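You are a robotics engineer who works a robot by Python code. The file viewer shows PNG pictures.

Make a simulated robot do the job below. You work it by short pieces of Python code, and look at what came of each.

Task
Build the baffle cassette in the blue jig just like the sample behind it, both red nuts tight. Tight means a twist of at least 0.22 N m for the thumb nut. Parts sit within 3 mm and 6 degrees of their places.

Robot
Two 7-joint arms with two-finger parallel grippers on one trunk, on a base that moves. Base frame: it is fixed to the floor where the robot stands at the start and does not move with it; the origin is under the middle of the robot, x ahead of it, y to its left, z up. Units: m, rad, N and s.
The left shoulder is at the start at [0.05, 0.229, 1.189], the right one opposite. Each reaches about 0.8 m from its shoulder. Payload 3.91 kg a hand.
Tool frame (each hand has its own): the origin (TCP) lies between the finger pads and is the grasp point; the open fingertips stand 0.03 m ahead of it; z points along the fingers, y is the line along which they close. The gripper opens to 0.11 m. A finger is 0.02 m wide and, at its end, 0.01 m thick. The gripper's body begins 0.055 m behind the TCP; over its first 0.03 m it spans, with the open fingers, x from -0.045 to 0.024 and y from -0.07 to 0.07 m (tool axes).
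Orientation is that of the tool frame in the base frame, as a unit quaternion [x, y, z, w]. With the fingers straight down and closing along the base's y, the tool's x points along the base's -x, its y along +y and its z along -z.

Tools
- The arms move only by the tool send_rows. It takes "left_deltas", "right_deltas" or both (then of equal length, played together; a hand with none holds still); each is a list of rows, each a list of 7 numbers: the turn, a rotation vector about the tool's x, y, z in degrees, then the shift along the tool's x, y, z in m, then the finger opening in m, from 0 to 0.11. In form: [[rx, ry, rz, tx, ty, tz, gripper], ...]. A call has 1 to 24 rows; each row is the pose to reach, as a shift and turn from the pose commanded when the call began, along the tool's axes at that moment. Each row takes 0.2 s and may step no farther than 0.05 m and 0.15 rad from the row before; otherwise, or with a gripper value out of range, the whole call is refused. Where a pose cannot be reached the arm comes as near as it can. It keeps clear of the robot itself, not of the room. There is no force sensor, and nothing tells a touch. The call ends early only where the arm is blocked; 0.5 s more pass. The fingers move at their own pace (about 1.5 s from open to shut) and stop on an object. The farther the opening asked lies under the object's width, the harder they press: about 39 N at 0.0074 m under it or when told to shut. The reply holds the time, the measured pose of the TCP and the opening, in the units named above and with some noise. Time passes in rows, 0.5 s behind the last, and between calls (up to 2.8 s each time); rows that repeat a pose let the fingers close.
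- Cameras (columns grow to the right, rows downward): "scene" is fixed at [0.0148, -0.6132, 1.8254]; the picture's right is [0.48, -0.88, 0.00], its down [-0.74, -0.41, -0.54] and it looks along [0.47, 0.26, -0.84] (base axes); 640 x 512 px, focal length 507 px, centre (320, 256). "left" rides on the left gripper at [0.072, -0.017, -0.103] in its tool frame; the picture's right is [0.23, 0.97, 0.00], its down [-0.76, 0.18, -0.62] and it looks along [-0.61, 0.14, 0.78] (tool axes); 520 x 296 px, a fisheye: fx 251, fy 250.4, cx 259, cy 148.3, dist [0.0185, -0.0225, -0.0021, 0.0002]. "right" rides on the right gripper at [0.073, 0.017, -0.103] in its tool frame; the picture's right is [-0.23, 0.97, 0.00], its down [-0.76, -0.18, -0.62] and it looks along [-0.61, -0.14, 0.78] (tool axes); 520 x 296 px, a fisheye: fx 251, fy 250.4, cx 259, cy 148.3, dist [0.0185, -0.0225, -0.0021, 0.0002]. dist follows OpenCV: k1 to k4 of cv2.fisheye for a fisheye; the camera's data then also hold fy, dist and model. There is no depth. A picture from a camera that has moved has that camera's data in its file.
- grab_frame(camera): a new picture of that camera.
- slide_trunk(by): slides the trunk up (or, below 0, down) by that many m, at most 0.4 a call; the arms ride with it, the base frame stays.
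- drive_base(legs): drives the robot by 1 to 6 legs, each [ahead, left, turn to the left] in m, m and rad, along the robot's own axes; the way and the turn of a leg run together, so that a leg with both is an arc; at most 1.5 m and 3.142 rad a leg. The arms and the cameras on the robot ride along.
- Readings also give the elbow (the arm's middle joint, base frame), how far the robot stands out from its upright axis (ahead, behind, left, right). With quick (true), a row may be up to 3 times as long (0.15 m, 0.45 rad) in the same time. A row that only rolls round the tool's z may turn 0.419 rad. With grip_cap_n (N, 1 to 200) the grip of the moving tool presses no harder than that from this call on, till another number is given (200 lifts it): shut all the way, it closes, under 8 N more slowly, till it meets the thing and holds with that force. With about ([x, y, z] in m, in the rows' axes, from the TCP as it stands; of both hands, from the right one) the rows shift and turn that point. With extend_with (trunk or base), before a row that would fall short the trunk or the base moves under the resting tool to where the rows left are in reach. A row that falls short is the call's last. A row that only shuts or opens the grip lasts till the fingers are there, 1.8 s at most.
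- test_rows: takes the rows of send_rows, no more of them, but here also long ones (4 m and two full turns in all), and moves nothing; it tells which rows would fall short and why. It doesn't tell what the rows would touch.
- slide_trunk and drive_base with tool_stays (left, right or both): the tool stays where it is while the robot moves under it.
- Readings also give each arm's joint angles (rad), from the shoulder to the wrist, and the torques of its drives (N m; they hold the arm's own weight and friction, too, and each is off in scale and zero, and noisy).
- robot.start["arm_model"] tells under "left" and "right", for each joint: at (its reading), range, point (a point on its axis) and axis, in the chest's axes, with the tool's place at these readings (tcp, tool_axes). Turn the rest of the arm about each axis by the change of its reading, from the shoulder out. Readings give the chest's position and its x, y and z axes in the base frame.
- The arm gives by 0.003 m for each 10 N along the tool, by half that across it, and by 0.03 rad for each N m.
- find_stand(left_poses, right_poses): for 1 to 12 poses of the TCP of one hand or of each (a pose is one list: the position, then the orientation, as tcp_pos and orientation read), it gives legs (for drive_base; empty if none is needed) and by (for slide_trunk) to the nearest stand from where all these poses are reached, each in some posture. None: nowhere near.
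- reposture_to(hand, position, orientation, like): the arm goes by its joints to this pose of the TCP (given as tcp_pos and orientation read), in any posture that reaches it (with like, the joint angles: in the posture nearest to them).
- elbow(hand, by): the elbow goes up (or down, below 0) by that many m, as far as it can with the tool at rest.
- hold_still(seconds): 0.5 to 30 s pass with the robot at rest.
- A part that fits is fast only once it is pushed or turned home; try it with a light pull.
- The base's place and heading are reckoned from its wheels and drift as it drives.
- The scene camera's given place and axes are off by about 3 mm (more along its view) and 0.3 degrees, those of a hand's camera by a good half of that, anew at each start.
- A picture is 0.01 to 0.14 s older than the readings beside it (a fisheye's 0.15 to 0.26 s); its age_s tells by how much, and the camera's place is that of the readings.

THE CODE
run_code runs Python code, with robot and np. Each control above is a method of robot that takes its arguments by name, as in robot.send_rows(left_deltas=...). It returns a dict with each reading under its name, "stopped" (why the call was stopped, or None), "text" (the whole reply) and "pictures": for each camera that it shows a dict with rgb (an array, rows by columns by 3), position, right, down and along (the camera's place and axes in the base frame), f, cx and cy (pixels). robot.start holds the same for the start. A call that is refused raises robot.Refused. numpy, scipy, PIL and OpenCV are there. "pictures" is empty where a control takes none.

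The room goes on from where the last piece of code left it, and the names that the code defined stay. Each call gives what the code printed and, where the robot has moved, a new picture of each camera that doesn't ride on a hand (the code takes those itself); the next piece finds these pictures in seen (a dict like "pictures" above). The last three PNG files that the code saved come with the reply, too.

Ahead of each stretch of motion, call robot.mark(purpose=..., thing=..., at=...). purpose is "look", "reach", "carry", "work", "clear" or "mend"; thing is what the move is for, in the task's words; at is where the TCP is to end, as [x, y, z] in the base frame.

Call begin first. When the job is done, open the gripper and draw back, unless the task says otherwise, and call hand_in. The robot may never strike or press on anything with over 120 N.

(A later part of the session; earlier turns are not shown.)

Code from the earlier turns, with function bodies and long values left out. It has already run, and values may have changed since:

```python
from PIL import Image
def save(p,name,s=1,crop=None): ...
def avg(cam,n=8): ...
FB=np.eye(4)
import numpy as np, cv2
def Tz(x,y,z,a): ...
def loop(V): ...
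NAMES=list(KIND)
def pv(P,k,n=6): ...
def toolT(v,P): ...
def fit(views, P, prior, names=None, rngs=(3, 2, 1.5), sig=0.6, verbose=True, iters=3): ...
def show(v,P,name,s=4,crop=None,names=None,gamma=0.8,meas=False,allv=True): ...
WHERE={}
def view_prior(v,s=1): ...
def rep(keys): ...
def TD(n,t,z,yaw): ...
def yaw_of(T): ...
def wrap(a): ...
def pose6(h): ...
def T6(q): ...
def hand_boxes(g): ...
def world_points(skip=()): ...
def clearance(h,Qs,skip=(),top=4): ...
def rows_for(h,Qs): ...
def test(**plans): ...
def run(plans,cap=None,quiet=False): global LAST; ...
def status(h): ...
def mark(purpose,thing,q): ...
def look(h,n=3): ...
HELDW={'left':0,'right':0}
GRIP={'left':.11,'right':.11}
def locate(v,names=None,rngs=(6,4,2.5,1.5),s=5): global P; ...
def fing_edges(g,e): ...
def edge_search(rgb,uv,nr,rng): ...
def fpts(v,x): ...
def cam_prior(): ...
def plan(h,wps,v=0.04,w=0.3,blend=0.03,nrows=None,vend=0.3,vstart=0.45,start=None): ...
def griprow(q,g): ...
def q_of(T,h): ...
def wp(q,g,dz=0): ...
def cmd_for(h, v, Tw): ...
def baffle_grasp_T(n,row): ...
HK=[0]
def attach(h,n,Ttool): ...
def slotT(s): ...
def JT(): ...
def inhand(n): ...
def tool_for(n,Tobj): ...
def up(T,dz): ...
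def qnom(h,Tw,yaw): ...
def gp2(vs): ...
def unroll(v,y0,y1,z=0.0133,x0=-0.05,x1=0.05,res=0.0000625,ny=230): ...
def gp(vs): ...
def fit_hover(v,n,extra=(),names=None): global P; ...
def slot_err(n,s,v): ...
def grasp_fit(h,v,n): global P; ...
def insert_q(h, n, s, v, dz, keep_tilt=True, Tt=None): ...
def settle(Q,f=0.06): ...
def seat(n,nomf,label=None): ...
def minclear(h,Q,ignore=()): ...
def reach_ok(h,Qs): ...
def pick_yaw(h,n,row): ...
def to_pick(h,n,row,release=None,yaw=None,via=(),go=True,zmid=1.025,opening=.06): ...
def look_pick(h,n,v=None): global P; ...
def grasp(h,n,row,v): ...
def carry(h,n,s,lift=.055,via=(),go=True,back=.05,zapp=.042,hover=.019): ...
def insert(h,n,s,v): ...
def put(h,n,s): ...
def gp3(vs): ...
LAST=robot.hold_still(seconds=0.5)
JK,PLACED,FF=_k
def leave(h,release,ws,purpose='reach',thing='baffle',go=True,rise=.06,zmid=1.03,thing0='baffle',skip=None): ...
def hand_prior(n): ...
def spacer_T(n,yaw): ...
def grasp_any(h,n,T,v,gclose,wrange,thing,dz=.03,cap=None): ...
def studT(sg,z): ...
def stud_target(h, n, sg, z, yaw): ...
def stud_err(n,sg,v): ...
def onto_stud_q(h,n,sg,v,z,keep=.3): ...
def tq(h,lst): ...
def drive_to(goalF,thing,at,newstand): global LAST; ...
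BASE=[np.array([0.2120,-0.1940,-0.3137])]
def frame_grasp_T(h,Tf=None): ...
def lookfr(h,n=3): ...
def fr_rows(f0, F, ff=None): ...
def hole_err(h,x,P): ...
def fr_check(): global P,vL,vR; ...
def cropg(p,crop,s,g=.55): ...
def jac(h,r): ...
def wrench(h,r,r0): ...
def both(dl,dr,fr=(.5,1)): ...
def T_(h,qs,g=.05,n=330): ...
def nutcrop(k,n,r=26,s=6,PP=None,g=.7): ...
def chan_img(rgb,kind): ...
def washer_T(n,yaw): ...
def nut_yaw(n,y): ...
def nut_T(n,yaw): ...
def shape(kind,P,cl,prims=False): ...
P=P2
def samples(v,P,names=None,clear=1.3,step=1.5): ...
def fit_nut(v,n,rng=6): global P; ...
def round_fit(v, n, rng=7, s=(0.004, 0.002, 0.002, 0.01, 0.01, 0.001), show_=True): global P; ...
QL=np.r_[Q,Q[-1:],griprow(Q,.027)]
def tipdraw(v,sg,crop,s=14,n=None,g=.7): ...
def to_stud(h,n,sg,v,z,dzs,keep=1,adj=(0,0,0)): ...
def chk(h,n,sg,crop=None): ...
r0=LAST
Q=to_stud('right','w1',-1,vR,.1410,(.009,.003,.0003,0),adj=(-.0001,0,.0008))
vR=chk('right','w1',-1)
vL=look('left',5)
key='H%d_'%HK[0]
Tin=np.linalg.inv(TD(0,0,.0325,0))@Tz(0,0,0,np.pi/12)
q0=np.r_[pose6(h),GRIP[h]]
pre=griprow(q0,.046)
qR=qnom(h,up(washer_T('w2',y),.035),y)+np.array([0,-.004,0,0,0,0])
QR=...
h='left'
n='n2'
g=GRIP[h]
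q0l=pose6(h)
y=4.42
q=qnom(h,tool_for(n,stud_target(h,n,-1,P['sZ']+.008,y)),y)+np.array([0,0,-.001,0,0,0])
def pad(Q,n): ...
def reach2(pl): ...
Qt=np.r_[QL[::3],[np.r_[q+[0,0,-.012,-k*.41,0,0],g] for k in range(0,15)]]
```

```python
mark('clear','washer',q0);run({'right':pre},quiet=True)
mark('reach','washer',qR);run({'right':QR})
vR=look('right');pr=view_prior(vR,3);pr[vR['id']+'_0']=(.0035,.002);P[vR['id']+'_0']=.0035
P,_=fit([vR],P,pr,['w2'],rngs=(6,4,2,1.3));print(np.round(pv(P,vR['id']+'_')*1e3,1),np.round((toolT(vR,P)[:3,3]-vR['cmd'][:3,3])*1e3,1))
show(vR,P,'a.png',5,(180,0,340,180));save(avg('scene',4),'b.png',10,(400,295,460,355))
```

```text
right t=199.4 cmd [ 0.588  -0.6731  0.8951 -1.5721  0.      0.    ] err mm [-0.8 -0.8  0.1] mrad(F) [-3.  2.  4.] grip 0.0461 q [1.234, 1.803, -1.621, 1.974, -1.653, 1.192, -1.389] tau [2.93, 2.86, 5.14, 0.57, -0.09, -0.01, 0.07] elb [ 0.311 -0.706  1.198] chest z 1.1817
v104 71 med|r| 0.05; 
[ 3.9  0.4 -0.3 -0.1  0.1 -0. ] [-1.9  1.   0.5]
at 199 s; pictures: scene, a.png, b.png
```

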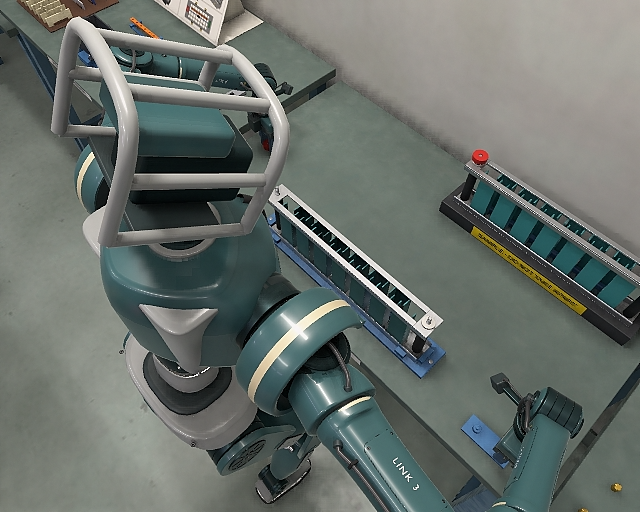

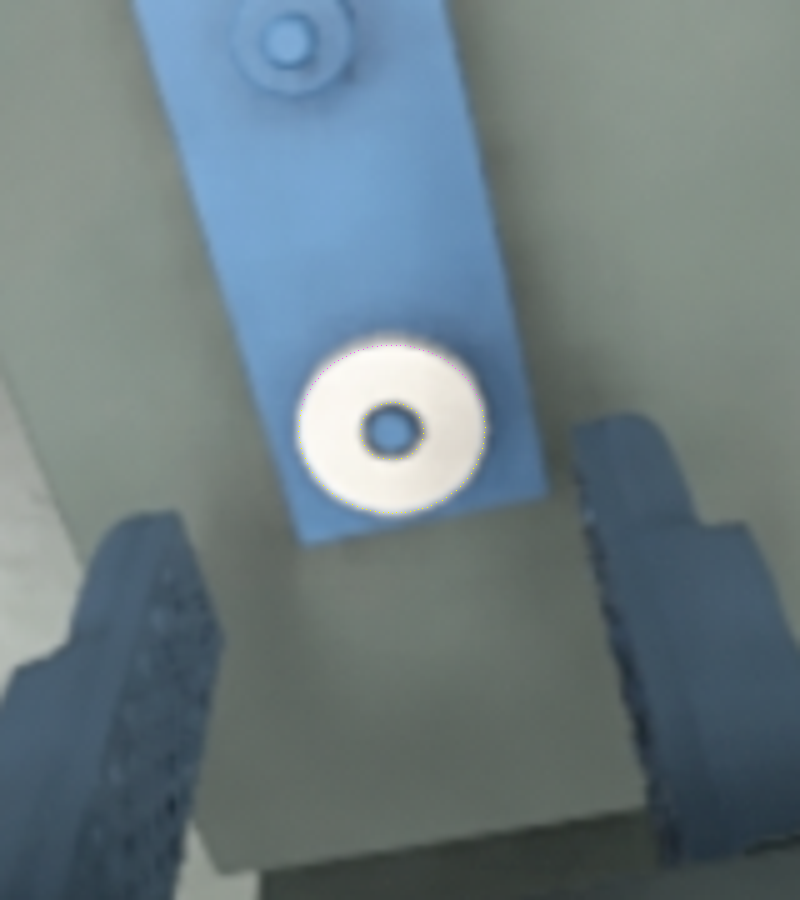

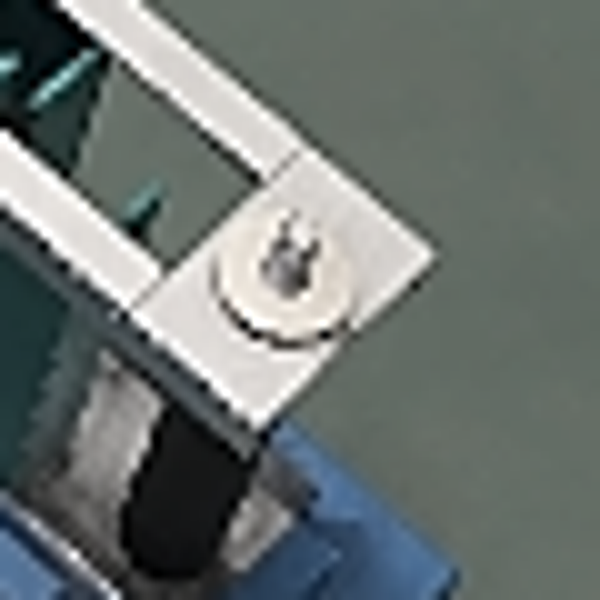

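```python
h='right';n='w2';y=-np.pi/2;q=cmd_for(h,vR,washer_T(n,y));q[4:6]=np.clip(q[4:6]*.5,-.006,.006);g=GRIP[h];print(np.round((q-pose6(h))*1e3,1))
Q=plan(h,[wp(q,g,.02),wp(q,g)],v=.02,blend=.01,nrows=4);print(minclear(h,Q));reach_ok(h,Q)
mark('reach','washer',q);run({h:np.r_[Q,griprow(Q,.0205)]});assert .024<LAST['right_gripper_width']<.027
def hold(h,n,Tin,w):
    HK[0]+=1;key='H%d_'%HK[0]
    for i in range(6):P[key+str(i)]=0.
    WHERE[n]=('hand',h,key,Tin);HELDW[h]=w
hold(h,n,np.linalg.inv(TD(0,0,.0274,0)),.0255)
vR=look(h);round_fit(vR,n,s=(.002,.002,.0007,.01,.01,.001));show(vR,P,'a.png',10,(225,75,300,150),names=[n])
g=GRIP[h];q0=pose6(h)
q=qnom(h,tool_for(n,stud_target(h,n,1,P['sZ']+.007,y)),y)+np.array([0,-.0025,-.001,0,0,0])
QR=settle(plan(h,[wp(q0,g,.04),(.63,-.52,q[2]+.035,q[3],g),(.66,-.25,q[2]+.035,q[3],g),wp(q,g,.028),wp(q,g)],blend=.03,vend=.15));print(len(QR),minclear(h,QR));reach2({h:QR});print(np.round(QR[:,:3],3))
```

```text
[  0.8   1.2 -35.5  -2.9   0.6  -1. ]
[('finger', 'w2', 8.1, 3), ('body', 'w2', 77.8, 3), ('cam', 'w2', 112.4, 3)]
right t=201.5 cmd [ 0.5888 -0.6719  0.8596 -1.575   0.0006 -0.001 ] err mm [-0.   0.2 -0.6] mrad(F) [-4.  3.  7.] grip 0.025 q [1.178, 1.745, -1.682, 1.929, -1.693, 1.084, -1.363] tau [3.35, 3.23, 4.77, 0.64, 0.03, -0.03, 0.01] elb [ 0.326 -0.708  1.193] chest z 1.1817
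w2 in tool [-0.7   0.25 27.04] axis [    3.6     0.  -1000. ] sd [0.41 0.27 0.6 ] res 59 0.13
23 [('held', 'studs', 6.0, 22), ('finger', 'studs', 7.7, 22), ('finger', 'fr', 25.2, 22)]
every row is in reach
[[ 0.589 -0.672  0.877]
 [ 0.593 -0.658  0.913]
 [ 0.6   -0.63   0.94 ]
 [ 0.608 -0.603  0.967]
 [ 0.615 -0.575  0.993]
 [ 0.623 -0.547  1.02 ]
 [ 0.63  -0.516  1.042]
 [ 0.635 -0.477  1.046]
 [ 0.639 -0.438  1.046]
 [ 0.643 -0.399  1.046]
 [ 0.648 -0.36   1.046]
 [ 0.652 -0.321  1.046]
 [ 0.656 -0.282  1.046]
 [ 0.658 -0.243  1.046]
 [ 0.654 -0.204  1.045]
 [ 0.649 -0.165  1.044]
 [ 0.643 -0.126  1.043]
 [ 0.638 -0.087  1.042]
 [ 0.633 -0.048  1.041]
 [ 0.628 -0.009  1.037]
 [ 0.626  0.001  1.017]
 [ 0.626  0.001  1.012]
 [ 0.626  0.001  1.011]]
at 202 s; pictures: scene, a.png
```

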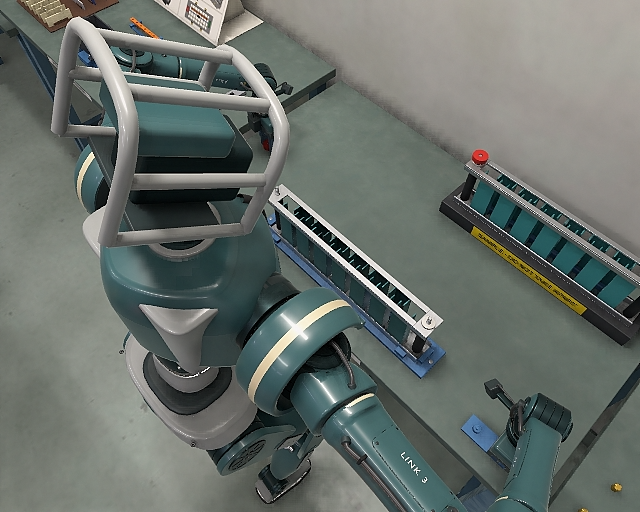

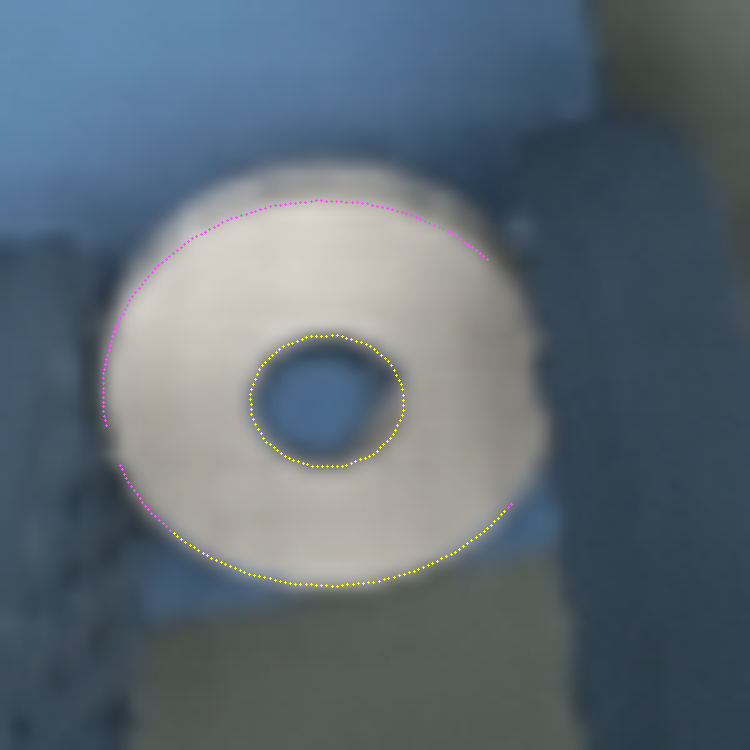

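```python
mark('carry','washer',q);run({h:QR})
vR=chk('right','w2',1);tipdraw_=tipdraw(vR,1,(240,80,280,130));Image.fromarray(tipdraw_).save('b.png')
```

```text
right t=206.4 cmd [ 0.6263  0.0005  1.0114 -1.5721  0.0036 -0.    ] err mm [-0.3  0.2  2.6] mrad(F) [2. 4. 3.] grip 0.025 q [1.569, -0.26, -1.51, 1.475, -1.574, 1.625, 0.161] tau [11.64, -0.71, 5.48, 0.13, 0.01, -0.09, -0.05] elb [ 0.658 -0.3    1.183] chest z 1.1843
w2 in tool [-0.65  0.35 26.98] axis [    6.      0.8 -1000. ] sd [0.33 0.25 0.45] res 48 0.15
v106 pose offset [ 1.1  1.3  0.4 -2.7 -2.6  2.2]
w2 on stud: xy mm [ 0.07 -1.48] bottom z 167.1 (stud top 159.3) axis mrad [2.1 3.7]
true-cmd [-2.  -0.8  1.7]
at 206 s; pictures: scene, a.png, b.png
```

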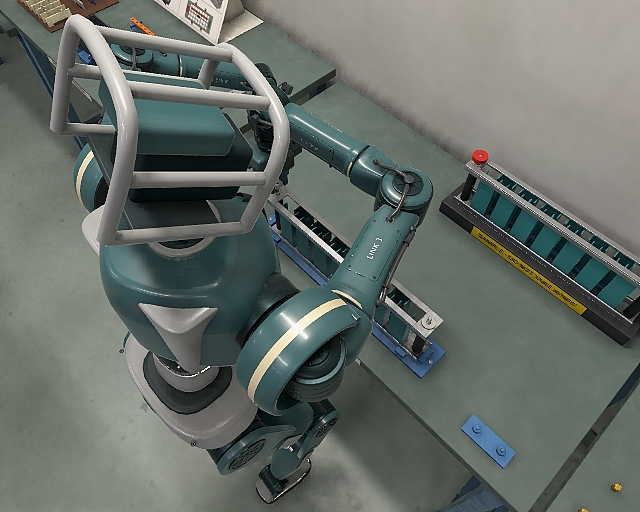

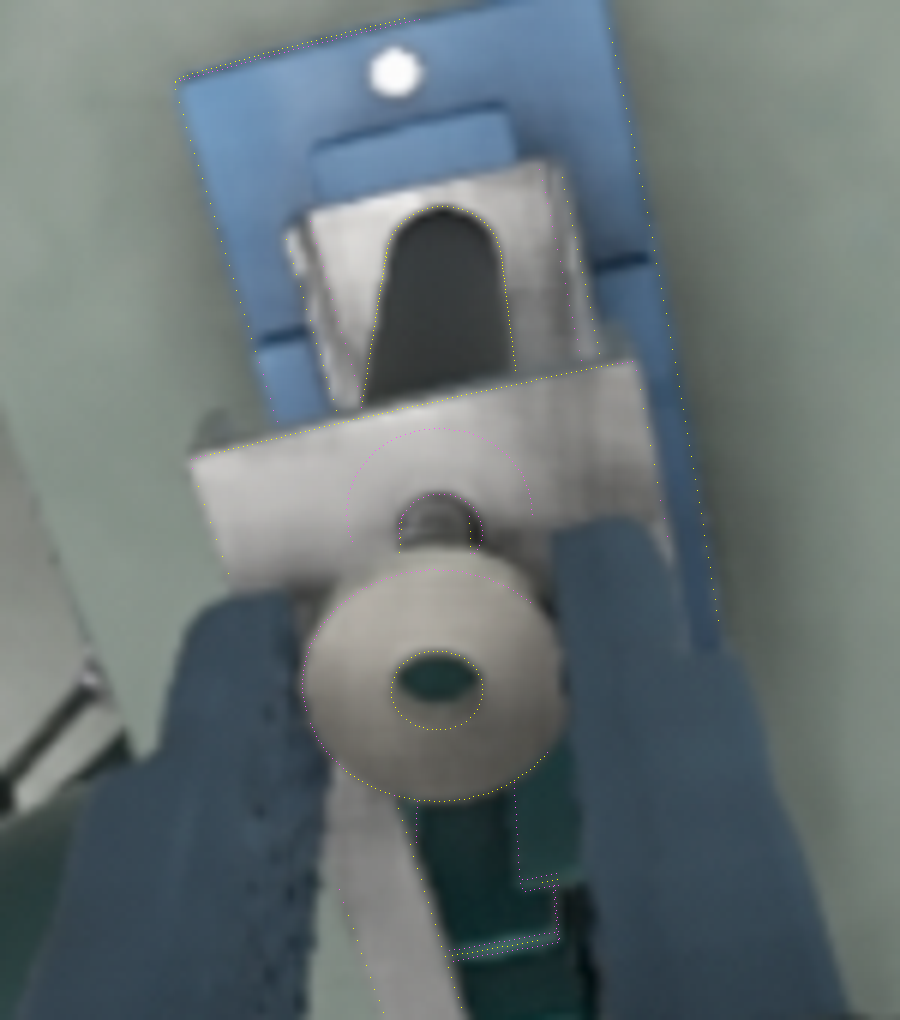

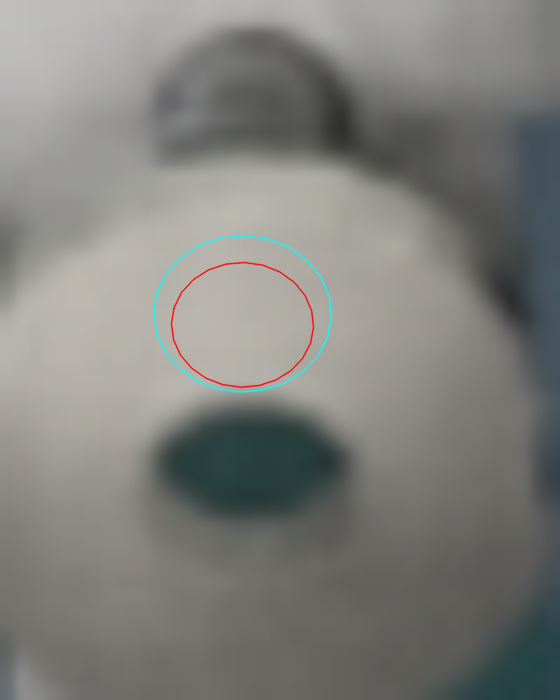

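```python
r0=LAST;Q=to_stud('right','w2',1,vR,P['sZ']-.0035,(.008,.005,.0003,0))
mark('carry','washer',Q[-1]);run({'right':Q});print(np.round(wrench('right',LAST,r0),2))
vR=chk('right','w2',1)
```

```text
[ -0.1   1.5 -11.3   0.   -0.   -0. ]
right t=207.3 cmd [ 0.6263  0.002   1.0001 -1.5721  0.0036 -0.    ] err mm [-1.9 -0.3  1.2] mrad(F) [1. 6. 4.] grip 0.025 q [1.552, -0.265, -1.532, 1.47, -1.59, 1.607, 0.161] tau [11.97, 0.07, 5.57, 0.66, -0.06, -0.12, 0.06] elb [ 0.653 -0.297  1.18 ] chest z 1.1843
[ 1.64  4.98 -0.32 -0.98  0.38  0.12]
w2 in tool [-0.58  0.37 26.9 ] axis [    7.8     1.1 -1000. ] sd [0.37 0.26 0.46] res 50 0.18
v107 pose offset [ 0.8  1.6 -1.8 -3.3 -0.7  2.4]
w2 on stud: xy mm [-0.72 -0.33] bottom z 157.1 (stud top 159.3) axis mrad [3.9 4.4]
true-cmd [-2.7 -1.2  2.9]
at 207 s; pictures: scene, a.png
```

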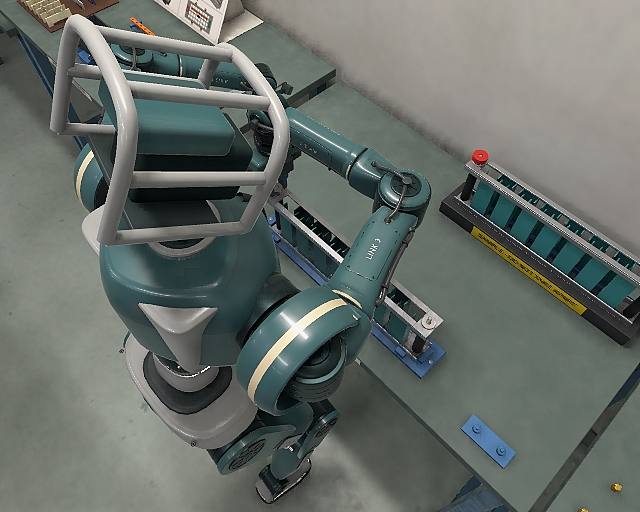

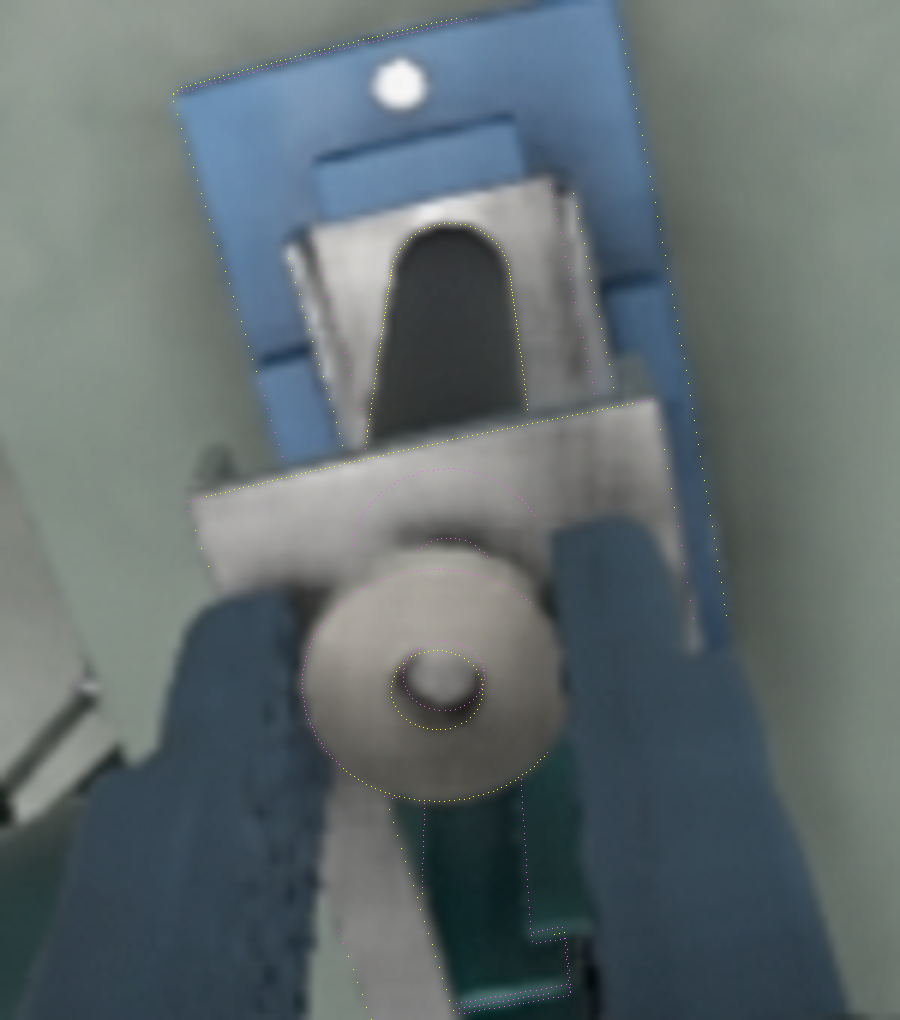

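```python
r0=LAST;Q=to_stud('right','w2',1,vR,.1412,(.012,.005,.0003,0),adj=(-.0001,0,.0002))
mark('carry','washer',Q[-1]);run({'right':Q});print(np.round(wrench('right',LAST,r0),2))
vR=chk('right','w2',1)
```

```text
[  0.6   0.3 -15.7   0.    0.   -0. ]
right t=208.3 cmd [ 0.6269  0.0023  0.9844 -1.5721  0.0036 -0.    ] err mm [-2.   0.3  3.4] mrad(F) [0. 2. 4.] grip 0.025 q [1.531, -0.267, -1.559, 1.464, -1.611, 1.585, 0.157] tau [9.62, -0.85, 3.66, -0.03, 0.09, -0.11, -0.02] elb [ 0.651 -0.298  1.173] chest z 1.1845
[-1.72 -6.12  6.69  1.18 -0.5  -0.08]
w2 in tool [-0.5   0.09 26.83] axis [    9.2     0.4 -1000. ] sd [0.41 0.29 0.47] res 35 0.20
v108 pose offset [ 1.5  1.6  0.2 -0.1 -1.1  4. ]
w2 on stud: xy mm [0.09 0.78] bottom z 142.3 (stud top 159.3) axis mrad [1.1 5.8]
true-cmd [-2.3 -0.5  3.8]
at 208 s; pictures: scene, a.png
```

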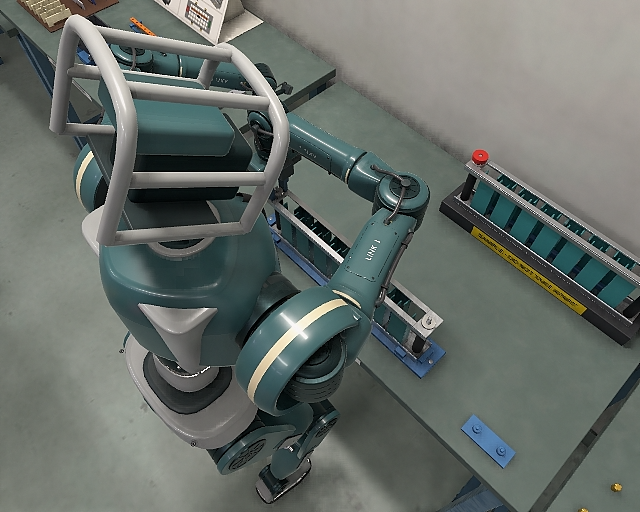

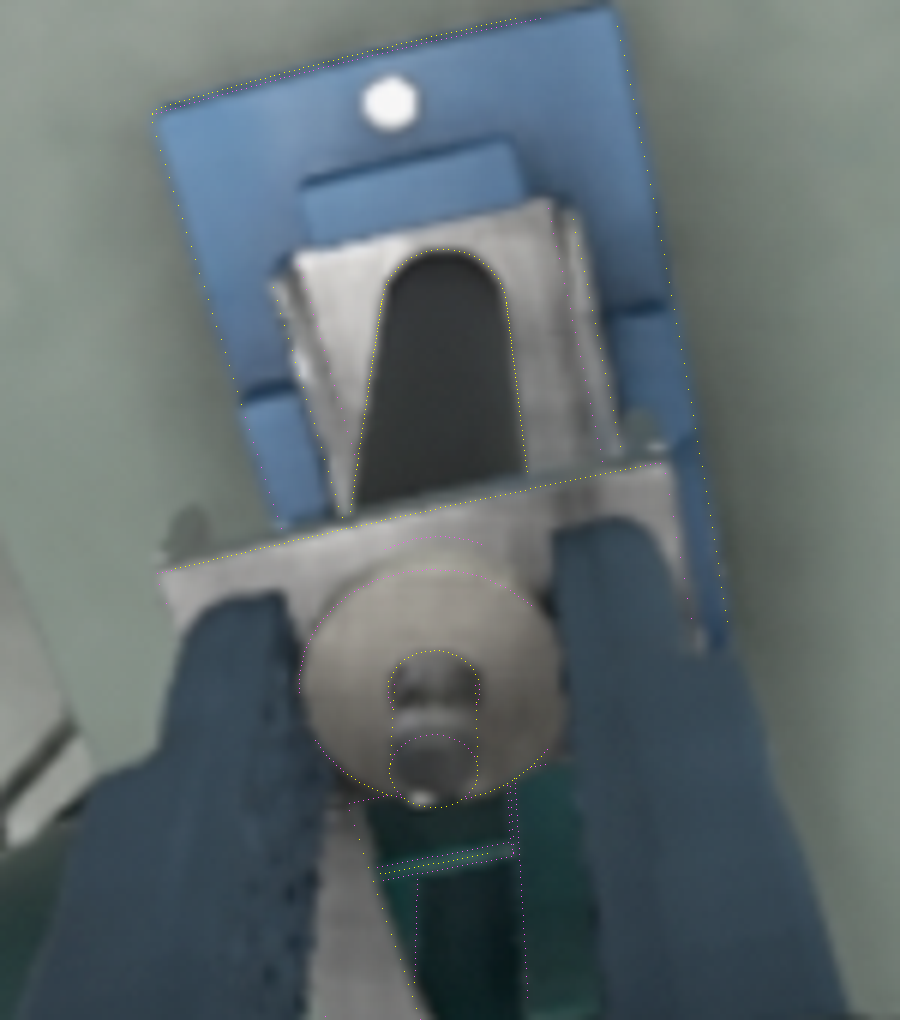

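```python
seat('w2',studT(1,lambda P:P['frZ']),'washL')
h='right';q0=np.r_[pose6(h),GRIP[h]];pre=griprow(q0,.046)
QR=settle(plan(h,[wp(q0,.046,.055),(.655,-.25,1.04,-.85,.046),(.62,-.60,1.04,.25,.046)],start=pre[-1],blend=.03));print(len(QR),minclear(h,QR,[('finger','w2')]))
h='left';g=GRIP[h];q0l=pose6(h)
QL=settle(plan(h,[wp(q0l,g,.04),(.77,.15,.98,3.3,g),(.72,-.10,1.045,3.8,g)],blend=.04,nrows=len(QR)-1));print(len(QL),minclear(h,QL))
assert reach2({'left':QL,'right':QR})
mark('clear','washer',q0);run({'right':pre},quiet=True)
mark('carry','thumb nut',QL[-1]);run({'left':QL,'right':QR})
save(avg('scene',4),'b.png',10,(255,170,315,230))
```

```text
19 [('finger', 'fr', 4.1, 0), ('finger', 's2', 8.0, 0), ('finger', 'studs', 8.3, 0)]
19 [('finger', 'fr', 72.8, 15), ('held', 'fr', 73.2, 14), ('finger', 'a', 79.1, 15)]
every row is in reach
left t=213.9 cmd [ 0.72  -0.1    1.045  3.8    0.     0.   ] err mm [-0.3 -0.6 -0.5] mrad(F) [5. 3. 8.] grip 0.0312 q [1.834, 0.485, -1.712, 1.854, -1.347, 1.496, 2.011] tau [16.65, 1.37, 6.35, -1.58, -0.02, 0.05, 0.14] elb [0.633 0.184 1.254] chest z 1.1827
right t=213.9 cmd [ 0.62 -0.6   1.04  0.25  0.    0.  ] err mm [ 0.8 -0.3  0.9] mrad(F) [6. 2. 3.] grip 0.0461 q [1.424, 1.688, -1.267, 2.115, -1.468, 1.696, -2.958] tau [4.23, 0.79, 5.18, -0.3, -0.03, 0.02, 0.05] elb [ 0.342 -0.708  1.19 ] chest z 1.1827
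at 214 s; pictures: scene, b.png
```

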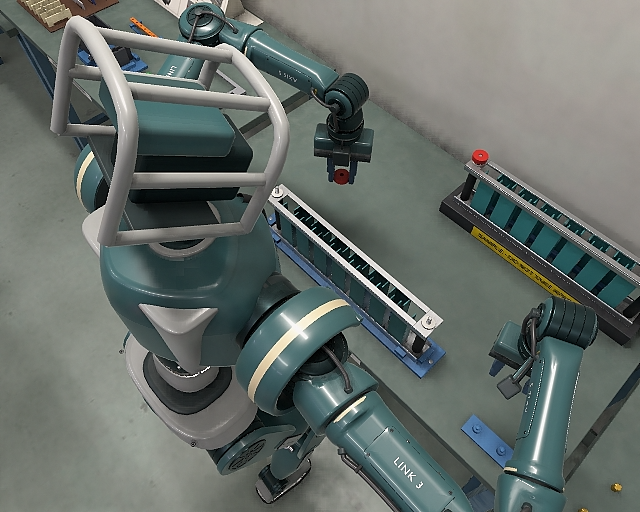

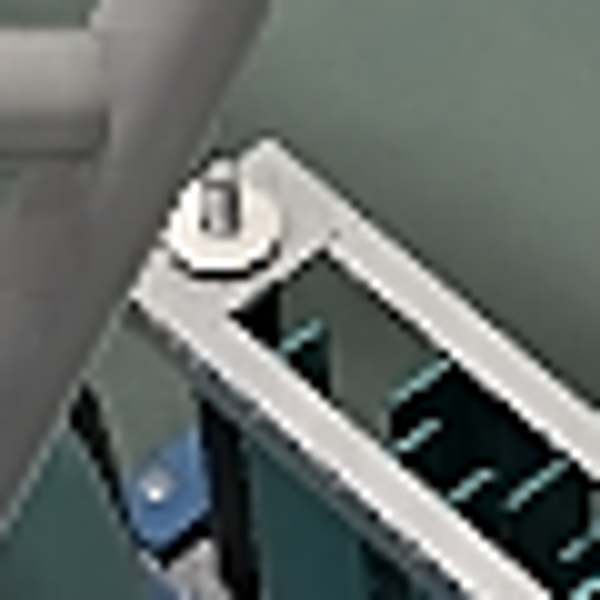

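```python
d=np.array([0,.095,0,0])
Qt=np.array([np.r_[np.array(q)+d,0,0,.027] for q in [(.66,-.35,1.045,4.2),(.626,-.4295,1.045,4.4),(.626,-.4295,1.0,4.4)]+[(.626,-.4295,.995,4.4-k*.8) for k in range(1,8)]])
print(robot.test_rows(left_deltas=rows_for('left',Qt))['text'][:600])
cur=(FB@np.r_[BASE[0][:2],0,1])[:2];print(cur)
```

```text
left hand would fall short: row 8, 9, 10 (row 8: the arm would meet the robot's body; short by 0.0 m and 2.059 rad; another posture of the arm reaches the last pose; with extend_with the robot looks for a place from which the rows are in reach)
[ 0.3119 -0.1681]
at 214 s; pictures: scene
```

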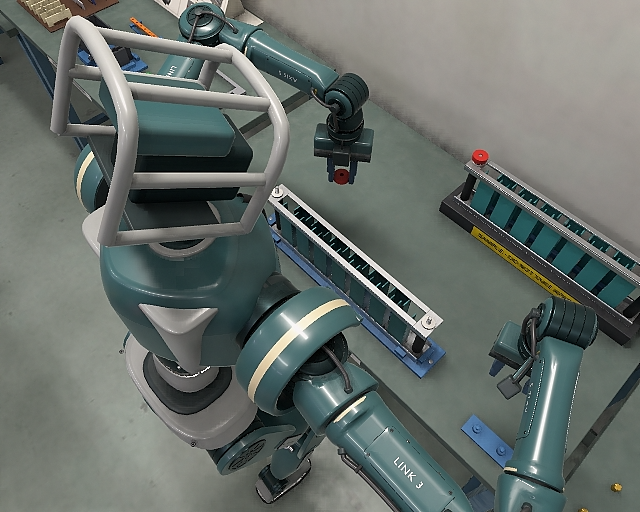

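```python
for dn in(.03,.05):
    d=np.array([dn,.095,0,0]);print('back',dn)
    Qt=np.array([np.r_[np.array(q)+d,0,0,.027] for q in [(.66,-.35,1.045,4.2),(.626,-.4295,1.045,4.4),(.626,-.4295,1.0,4.4)]+[(.626,-.4295,.995,4.4-k*.4) for k in range(1,15)]])
    print('L at right',robot.test_rows(left_deltas=rows_for('left',Qt))['text'][:300])
    Qt=np.array([np.r_[np.array(q)+d,0,0,.027] for q in [(.587,.241,.95,3.8),(.587,.241,.85,3.8),(.6,.1,1.04,4.2),(.625,0,1.0,4.7)]+[(.625,0,.995,4.7-k*.4) for k in range(1,16)]])
    print('L at left',robot.test_rows(left_deltas=rows_for('left',Qt))['text'][:300])
    Qt=np.array([np.r_[np.array(q)+d,0,0,.027] for q in [(.626,-.4295,1.04,.7),(.626,-.4295,1.0,.7)]+[(.626,-.4295,.995,.7-k*.4) for k in range(1,16)]])
    print('R at right',robot.test_rows(right_deltas=rows_for('right',Qt),left_deltas=rows_for('left',pad(np.array([[.7,.15,1.04,3.8,0,0,.027]]),len(Qt))))['text'][:300])
```

```text
back 0.03
L at right left hand would fall short: row 13, 14, 15, 16, 17 (row 13: the arm would meet the robot's body; short by 0.0 m and 1.99 rad; another posture of the arm reaches the last pose; with extend_with the robot looks for a place from which the rows are in reach)
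L at left left hand would fall short: row 15, 16, 17, 18, 19 (row 15: joint 3, 7 at its end (1 is at the shoulder); short by 0.002 m and 1.431 rad; another posture of the arm reaches the last pose; with extend_with the robot looks for a place from which the rows are in reach)
R at right right hand would fall short: row 11, 12, 13, 14, 15, 16, 17 (row 11: joint 7 at its end (1 is at the shoulder); short by 0.0 m and 2.147 rad; another posture of the arm reaches the last pose; with extend_with the robot looks for a place from which the rows are in reach)
back 0.05
L at right left hand would fall short: row 13, 14, 15, 16, 17 (row 13: the arm would meet the robot's body; short by 0.0 m and 1.902 rad; another posture of the arm reaches the last pose; with extend_with the robot looks for a place from which the rows are in reach)
L at left left hand would fall short: row 15, 16, 17, 18, 19 (row 15: joint 3, 7 at its end (1 is at the shoulder); short by 0.002 m and 1.379 rad; another posture of the arm reaches the last pose; with extend_with the robot looks for a place from which the rows are in reach)
R at right right hand would fall short: row 11, 12, 13, 14, 15, 16, 17 (row 11: joint 7 at its end (1 is at the shoulder); short by 0.001 m and 2.199 rad; another posture of the arm reaches the last pose; with extend_with the robot looks for a place from which the rows are in reach)
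at 214 s; pictures: scene
```

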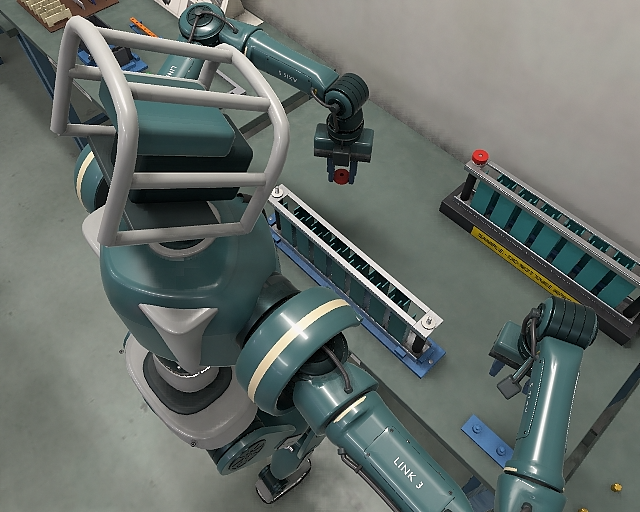

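```python
_rows0=rows_for
def rows_for(h,Qs):
    R=[list(r) for r in _rows0(h,Qs)];y0=pose6(h)[3]
    for r,q in zip(R,Qs):
        want=-np.degrees(q[3]-y0);rv=np.array(r[:3]);a=np.linalg.norm(rv)
        if abs(rv[2]-want)>180: r[:3]=[float(x) for x in rv*(a-360)/a]
    return R
for dn in(0.,.03):
    d=np.array([dn,.095,0,0]);print('back',dn)
    Qt=np.array([np.r_[np.array(q)+d,0,0,.027] for q in [(.66,-.35,1.045,4.2),(.626,-.4295,1.045,4.4),(.626,-.4295,1.0,4.4)]+[(.626,-.4295,.995,4.4-k*.4) for k in range(1,16)]])
    if dn==0: print(np.round(rows_for('left',Qt),1)[[2,11,12,17]])
    print('L at right',robot.test_rows(left_deltas=rows_for('left',Qt))['text'][:300])
    Qt=np.array([np.r_[np.array(q)+d,0,0,.027] for q in [(.587,.241,.95,3.8),(.587,.241,.85,3.8),(.6,.1,1.04,4.2),(.625,0,1.0,4.7)]+[(.625,0,.995,4.7-k*.4) for k in range(1,16)]])
    print('L at left',robot.test_rows(left_deltas=rows_for('left',Qt))['text'][:300])
    Qt=np.array([np.r_[np.array(q)+d,0,0,.027] for q in [(.626,-.4295,1.04,.7),(.626,-.4295,1.0,.7)]+[(.626,-.4295,.995,.7-k*.4) for k in range(1,16)]])
    print('R at right',robot.test_rows(right_deltas=rows_for('right',Qt),left_deltas=rows_for('left',pad(np.array([[.7,.15,1.04,3.8,0,0,.027]]),len(Qt))))['text'][:300])
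```

```text
back 0.0
[[  0.    0.  -34.4  -0.2   0.1   0.    0. ]
 [  0.    0.  171.9  -0.2   0.1   0.    0. ]
 [  0.    0.  194.8  -0.2   0.1   0.    0. ]
 [ -0.   -0.  309.4  -0.2   0.1   0.    0. ]]
L at right every row is in reach
L at left left hand would fall short: row 19 (row 19: joint 7 at its end (1 is at the shoulder); short by 0.0 m and 0.314 rad; another posture of the arm reaches the last pose; with extend_with the robot looks for a place from which the rows are in reach)
R at right right hand would fall short: row 17 (row 17: joint 3, 7 at its end (1 is at the shoulder); short by 0.001 m and 0.401 rad; another posture of the arm reaches the last pose; with extend_with the robot looks for a place from which the rows are in reach)
back 0.03
L at right left hand would fall short: row 18 (row 18: joint 7 at its end (1 is at the shoulder); short by 0.0 m and 0.087 rad; another posture of the arm reaches the last pose; with extend_with the robot looks for a place from which the rows are in reach)
L at left left hand would fall short: row 19 (row 19: joint 7 at its end (1 is at the shoulder); short by 0.001 m and 0.367 rad; another posture of the arm reaches the last pose; with extend_with the robot looks for a place from which the rows are in reach)
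R at right right hand would fall short: row 17 (row 17: joint 3, 7 at its end (1 is at the shoulder); short by 0.003 m and 0.297 rad; another posture of the arm reaches the last pose; with extend_with the robot looks for a place from which the rows are in reach)
at 214 s; pictures: scene
```

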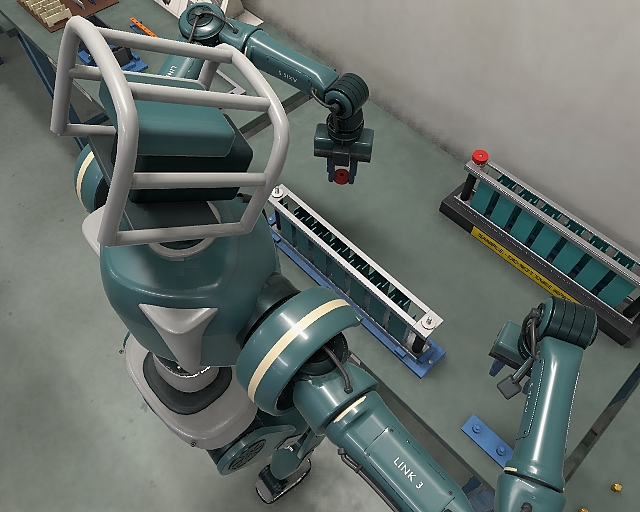

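```python
FF[('left',3)]=FF.get(('left',3),np.zeros(6));FF[('right',3)]=FF.get(('right',3),np.zeros(6))
drive_to([.312,-.263],'thumb nut',[.626,-.4295,1.02],4)
vL=look('left');vR=look('right')
round_fit(vL,'n2',3,s=(.001,.001,.0007,.01,.01,.1))
pr={}
for x in(vL,vR):pr.update(view_prior(x,1.5))
pr.update({'od4_0':(P['od4_0'],.006),'od4_1':(P['od4_1'],.006),'od4_2':(P['od4_2'],.005)})
P,sd=fit([vL,vR],P,pr,[x for x in NAMES if x!='n2'],rngs=(8,5,2.5,1.5));print(np.round(pv(P,'od4_',3)*1e3,2))
for x in(vL,vR):print(np.round(pv(P,x['id']+'_')*1e3,1),np.round((toolT(x,P)[:3,3]-x['cmd'][:3,3])*1e3,1))
show(vL,P,'a.png',2);show(vR,P,'b.png',2)
```

```text
leg [0.000422382455564799, -0.09489639707873282, 0.0]
time: 215.4
left_tcp_pos: [0.6283, -0.4051, 1.0453]
left_orientation: [0.984, 0.177, 0.0, -0.003]
left_gripper_width: 0.0312
left_joint angles: [1.836, 0.485, -1.712, 1.854, -1.347, 1.496, 2.011]
left_joint torques: [16.03, 1.32, 6.28, -1.34, -0.06, -0.04, 0.13]
left_elbow: [0.6368, -0.1072, 1.2566]
right_tcp_pos: [0.3786, -0.8512, 1.0415]
right_orientation: [0.029, 1.0, 0.001, 0.0]
right_gripper_width: 0.0461
right_joint angles: [1.424, 1.688, -1.267, 2.117, -1.47, 1.696, -2.957]
right_joint torques: [4.49, 1.01, 5.07, 0.02, -0.12, 0.07, 0.03]
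right_elbow: [0.0824, -0.8702, 1.1898]
trunk travel left (down, up): [-0.403, 0.1]
robot x, y, heading: [0.2165, -0.3458, -0.316]
stands out: [0.481, 0.295, 0.416, 0.599]
chest position: [0.2179, -0.3456, 1.1825]
chest axes: [[0.9513, -0.3081, 0.0001], [0.3081, 0.9513, -0.0006], [0.0001, 0.0006, 1.0]]
left t=215.4 cmd [ 0.721  -0.1953  1.045   3.798   0.      0.    ] err mm [1.  1.7 0.3] mrad(F) [ 5.  3. 10.] grip 0.0312 q [1.836, 0.485, -1.712, 1.854, -1.347, 1.496, 2.011] tau [16.03, 1.32, 6.28, -1.34, -0.06, -0.04, 0.13] elb [0.639 0.093 1.257] chest z 1.1825
right t=215.4 cmd [ 0.62   -0.6951  1.04    0.248   0.      0.    ] err mm [0.6 0.4 1.5] mrad(F) [2. 1. 5.] grip 0.0461 q [1.424, 1.688, -1.267, 2.117, -1.47, 1.696, -2.957] tau [4.49, 1.01, 5.07, 0.02, -0.12, 0.07, 0.03] elb [ 0.344 -0.803  1.19 ] chest z 1.1825
n2 in tool [ 1.05 -0.36 32.14] axis [    0.2    -1.4 -1000. ] sd [0.37 0.21 0.55] res 69 0.21
v109 828 med|r| 0.10; v110 340 med|r| 0.21; 
[-1.69 -1.35  1.62]
[-0.7  0.7  0.2 -1.4  2.5 -0.6] [ 0.2 -0.4  0.2]
[-0.3  1.  -0.1  0.2  0.2  0.3] [0.9 0.9 2.5]
at 215 s; pictures: scene, a.png, b.png
```

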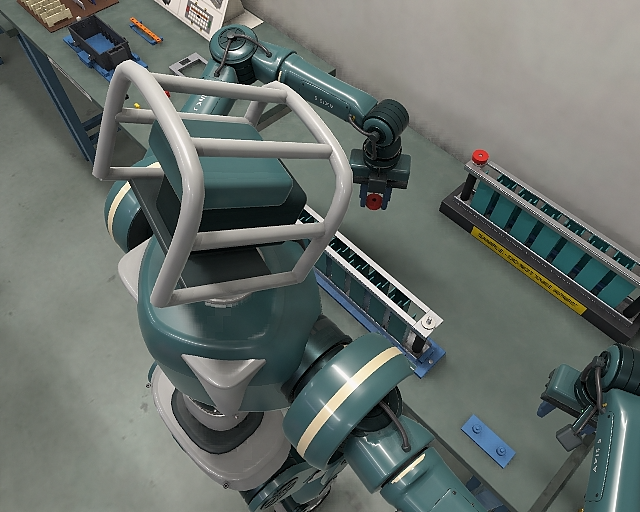

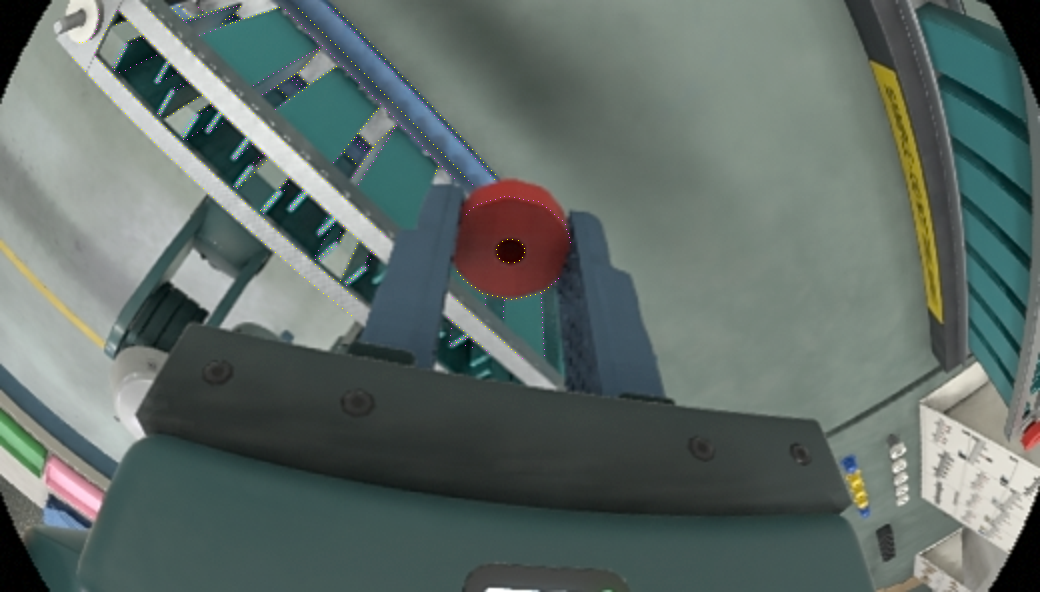

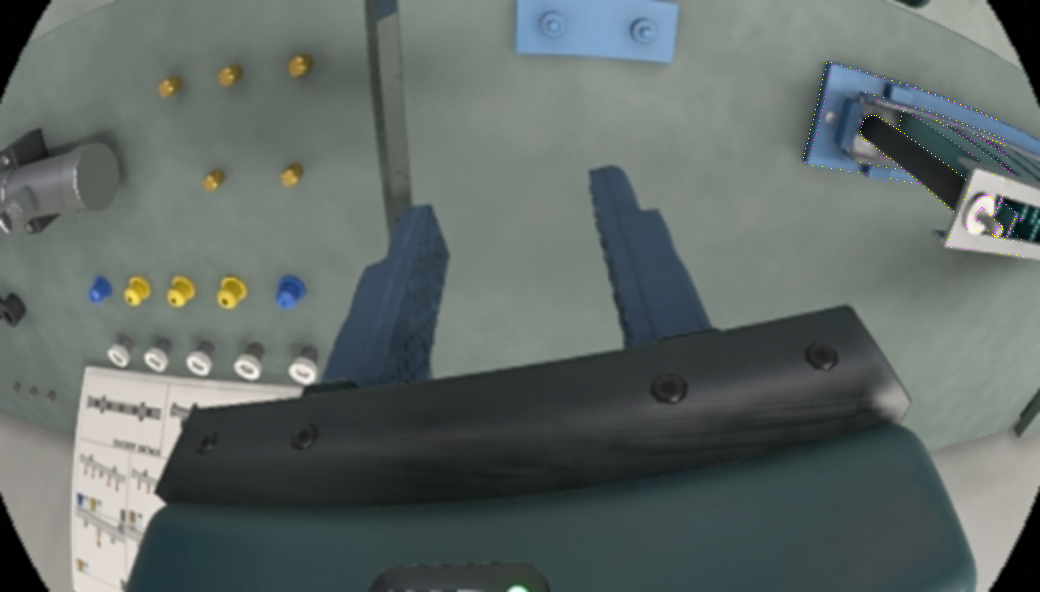

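```python
h='left';n='n2';g=GRIP[h];y=4.28
q=qnom(h,tool_for(n,stud_target(h,n,-1,P['sZ']+.007,y)),y)+np.array([-.002,0,-.001,0,0,0])
QL=settle(plan(h,[wp(q,g,.028),wp(q,g)],blend=.02,vend=.15));print(len(QL),minclear(h,QL));assert reach2({h:QL})
mark('carry','thumb nut',q);run({h:QL})
vL=chk('left','n2',-1);vR=look('right');save(vR['p'],'b.png',10,(450,50,520,140))
```

```text
10 [('held', 'studs', 6.0, 9), ('finger', 'studs', 14.2, 9), ('held', 'w1', 23.8, 9)]
every row is in reach
left t=217.7 cmd [ 0.625  -0.4301  1.0165  4.2784  0.0008  0.0012] err mm [ 3.6 -0.7 -0.7] mrad(F) [5. 4. 5.] grip 0.0312 q [1.824, -0.264, -1.712, 1.475, -1.299, 1.398, 2.84] tau [14.3, 3.56, 6.25, -1.66, -0.08, 0.01, 0.1] elb [ 0.649 -0.133  1.257] chest z 1.1828
n2 in tool [ 0.92 -0.6  31.92] axis [    5.3    -1.5 -1000. ] sd [0.34 0.2  0.45] res 67 0.30
v111 pose offset [ 2.  -1.7 -0.2 -3.5  1.4 -1.4]
n2 on stud: xy mm [0.51 1.82] bottom z 164.9 (stud top 159.3) axis mrad [2.6 0.6]
true-cmd [ 1.8  1.4 -0.6]
at 218 s; pictures: scene, a.png, b.png
```

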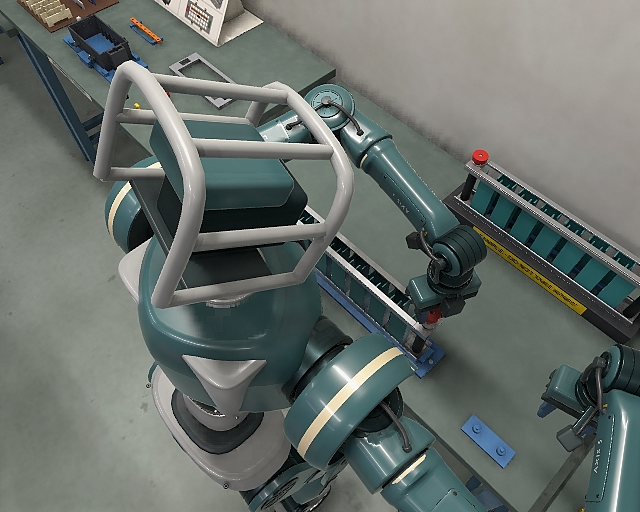

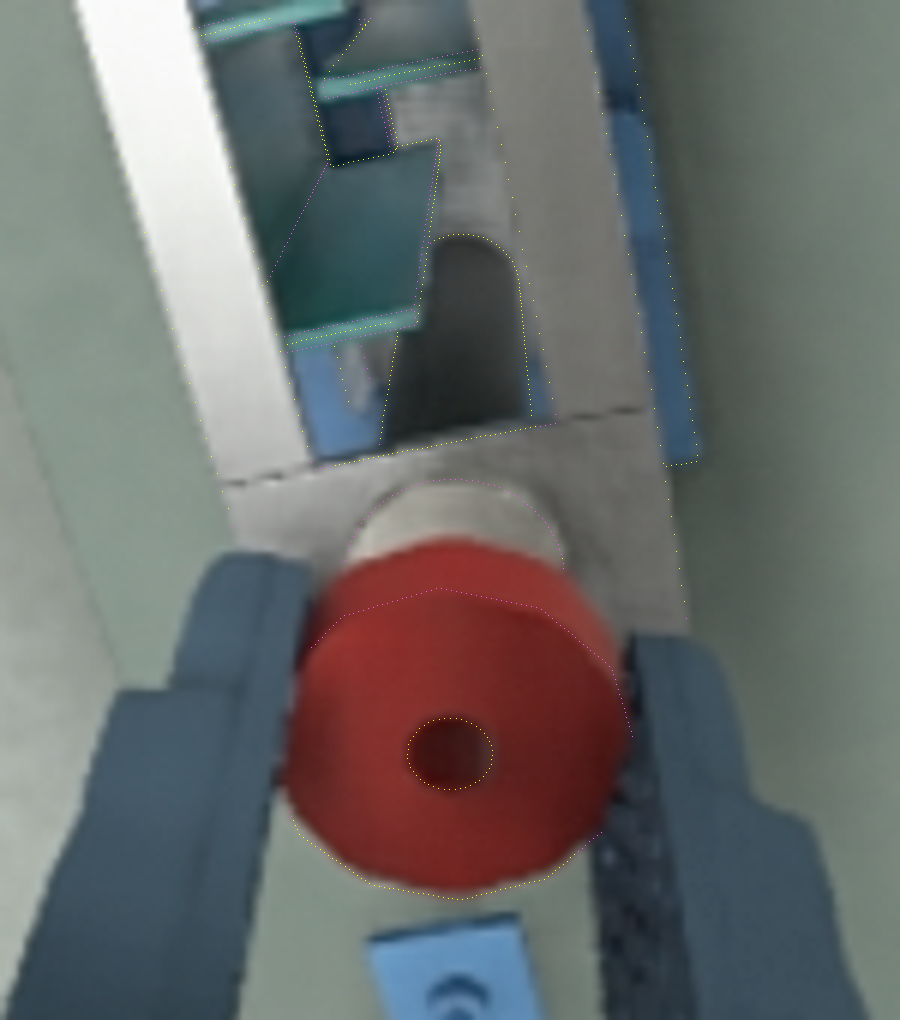

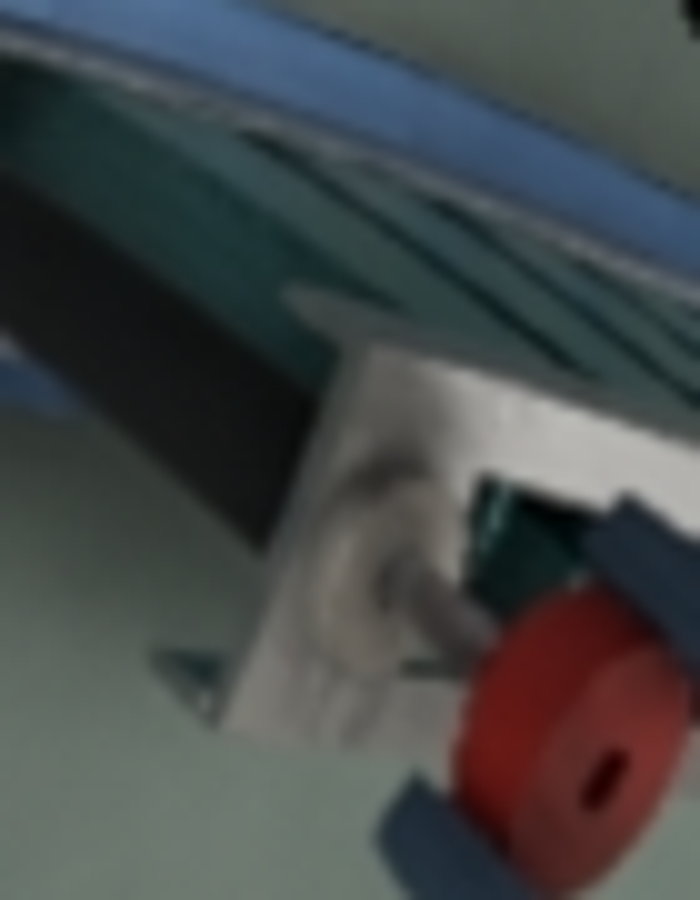

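```python
P['nR']=.0170
round_fit(vL,'n2',3,s=(.001,.001,.0003,.003,.003,.1));stud_err('n2',-1,vL)
r0=LAST;Q=to_stud('left','n2',-1,vL,P['sZ']-.004,(.007,.004,.0003,0))
mark('carry','thumb nut',Q[-1]);run({'left':Q});print(np.round(wrench('left',LAST,r0),2))
vL=chk('left','n2',-1);vR=look('right');save(vR['p'],'b.png',10,(450,50,520,140))
```

```text
n2 in tool [ 0.97 -0.62 31.85] axis [    5.7    -1.7 -1000. ] sd [0.23 0.13 0.29] res 62 0.39
n2 on stud: xy mm [0.52 1.88] bottom z 165.0 (stud top 159.3) axis mrad [2.6 0.9]
[-0.5 -1.9 -9.7  0.  -0.  -0. ]
left t=218.6 cmd [ 0.6244 -0.4319  1.0069  4.2784  0.0008  0.0012] err mm [ 3.4  0.8 -1.2] mrad(F) [5. 1. 4.] grip 0.0312 q [1.808, -0.272, -1.73, 1.47, -1.311, 1.382, 2.843] tau [14.69, 2.56, 6.23, -1.48, -0.06, -0.02, 0.27] elb [ 0.649 -0.138  1.248] chest z 1.1828
[ 1.42  2.09  0.16 -0.38  0.3  -0.17]
n2 in tool [ 0.98 -0.62 31.67] axis [  10.3   -2.3 -999.9] sd [0.34 0.2  0.46] res 61 0.40
v113 pose offset [ 1.7 -1.6 -3.  -2.2  0.  -2.6]
n2 on stud: xy mm [0.35 0.71] bottom z 157.8 (stud top 159.3) axis mrad [3.7 6.9]
true-cmd [2.1 2.1 1.7]
at 219 s; pictures: scene, a.png, b.png
```

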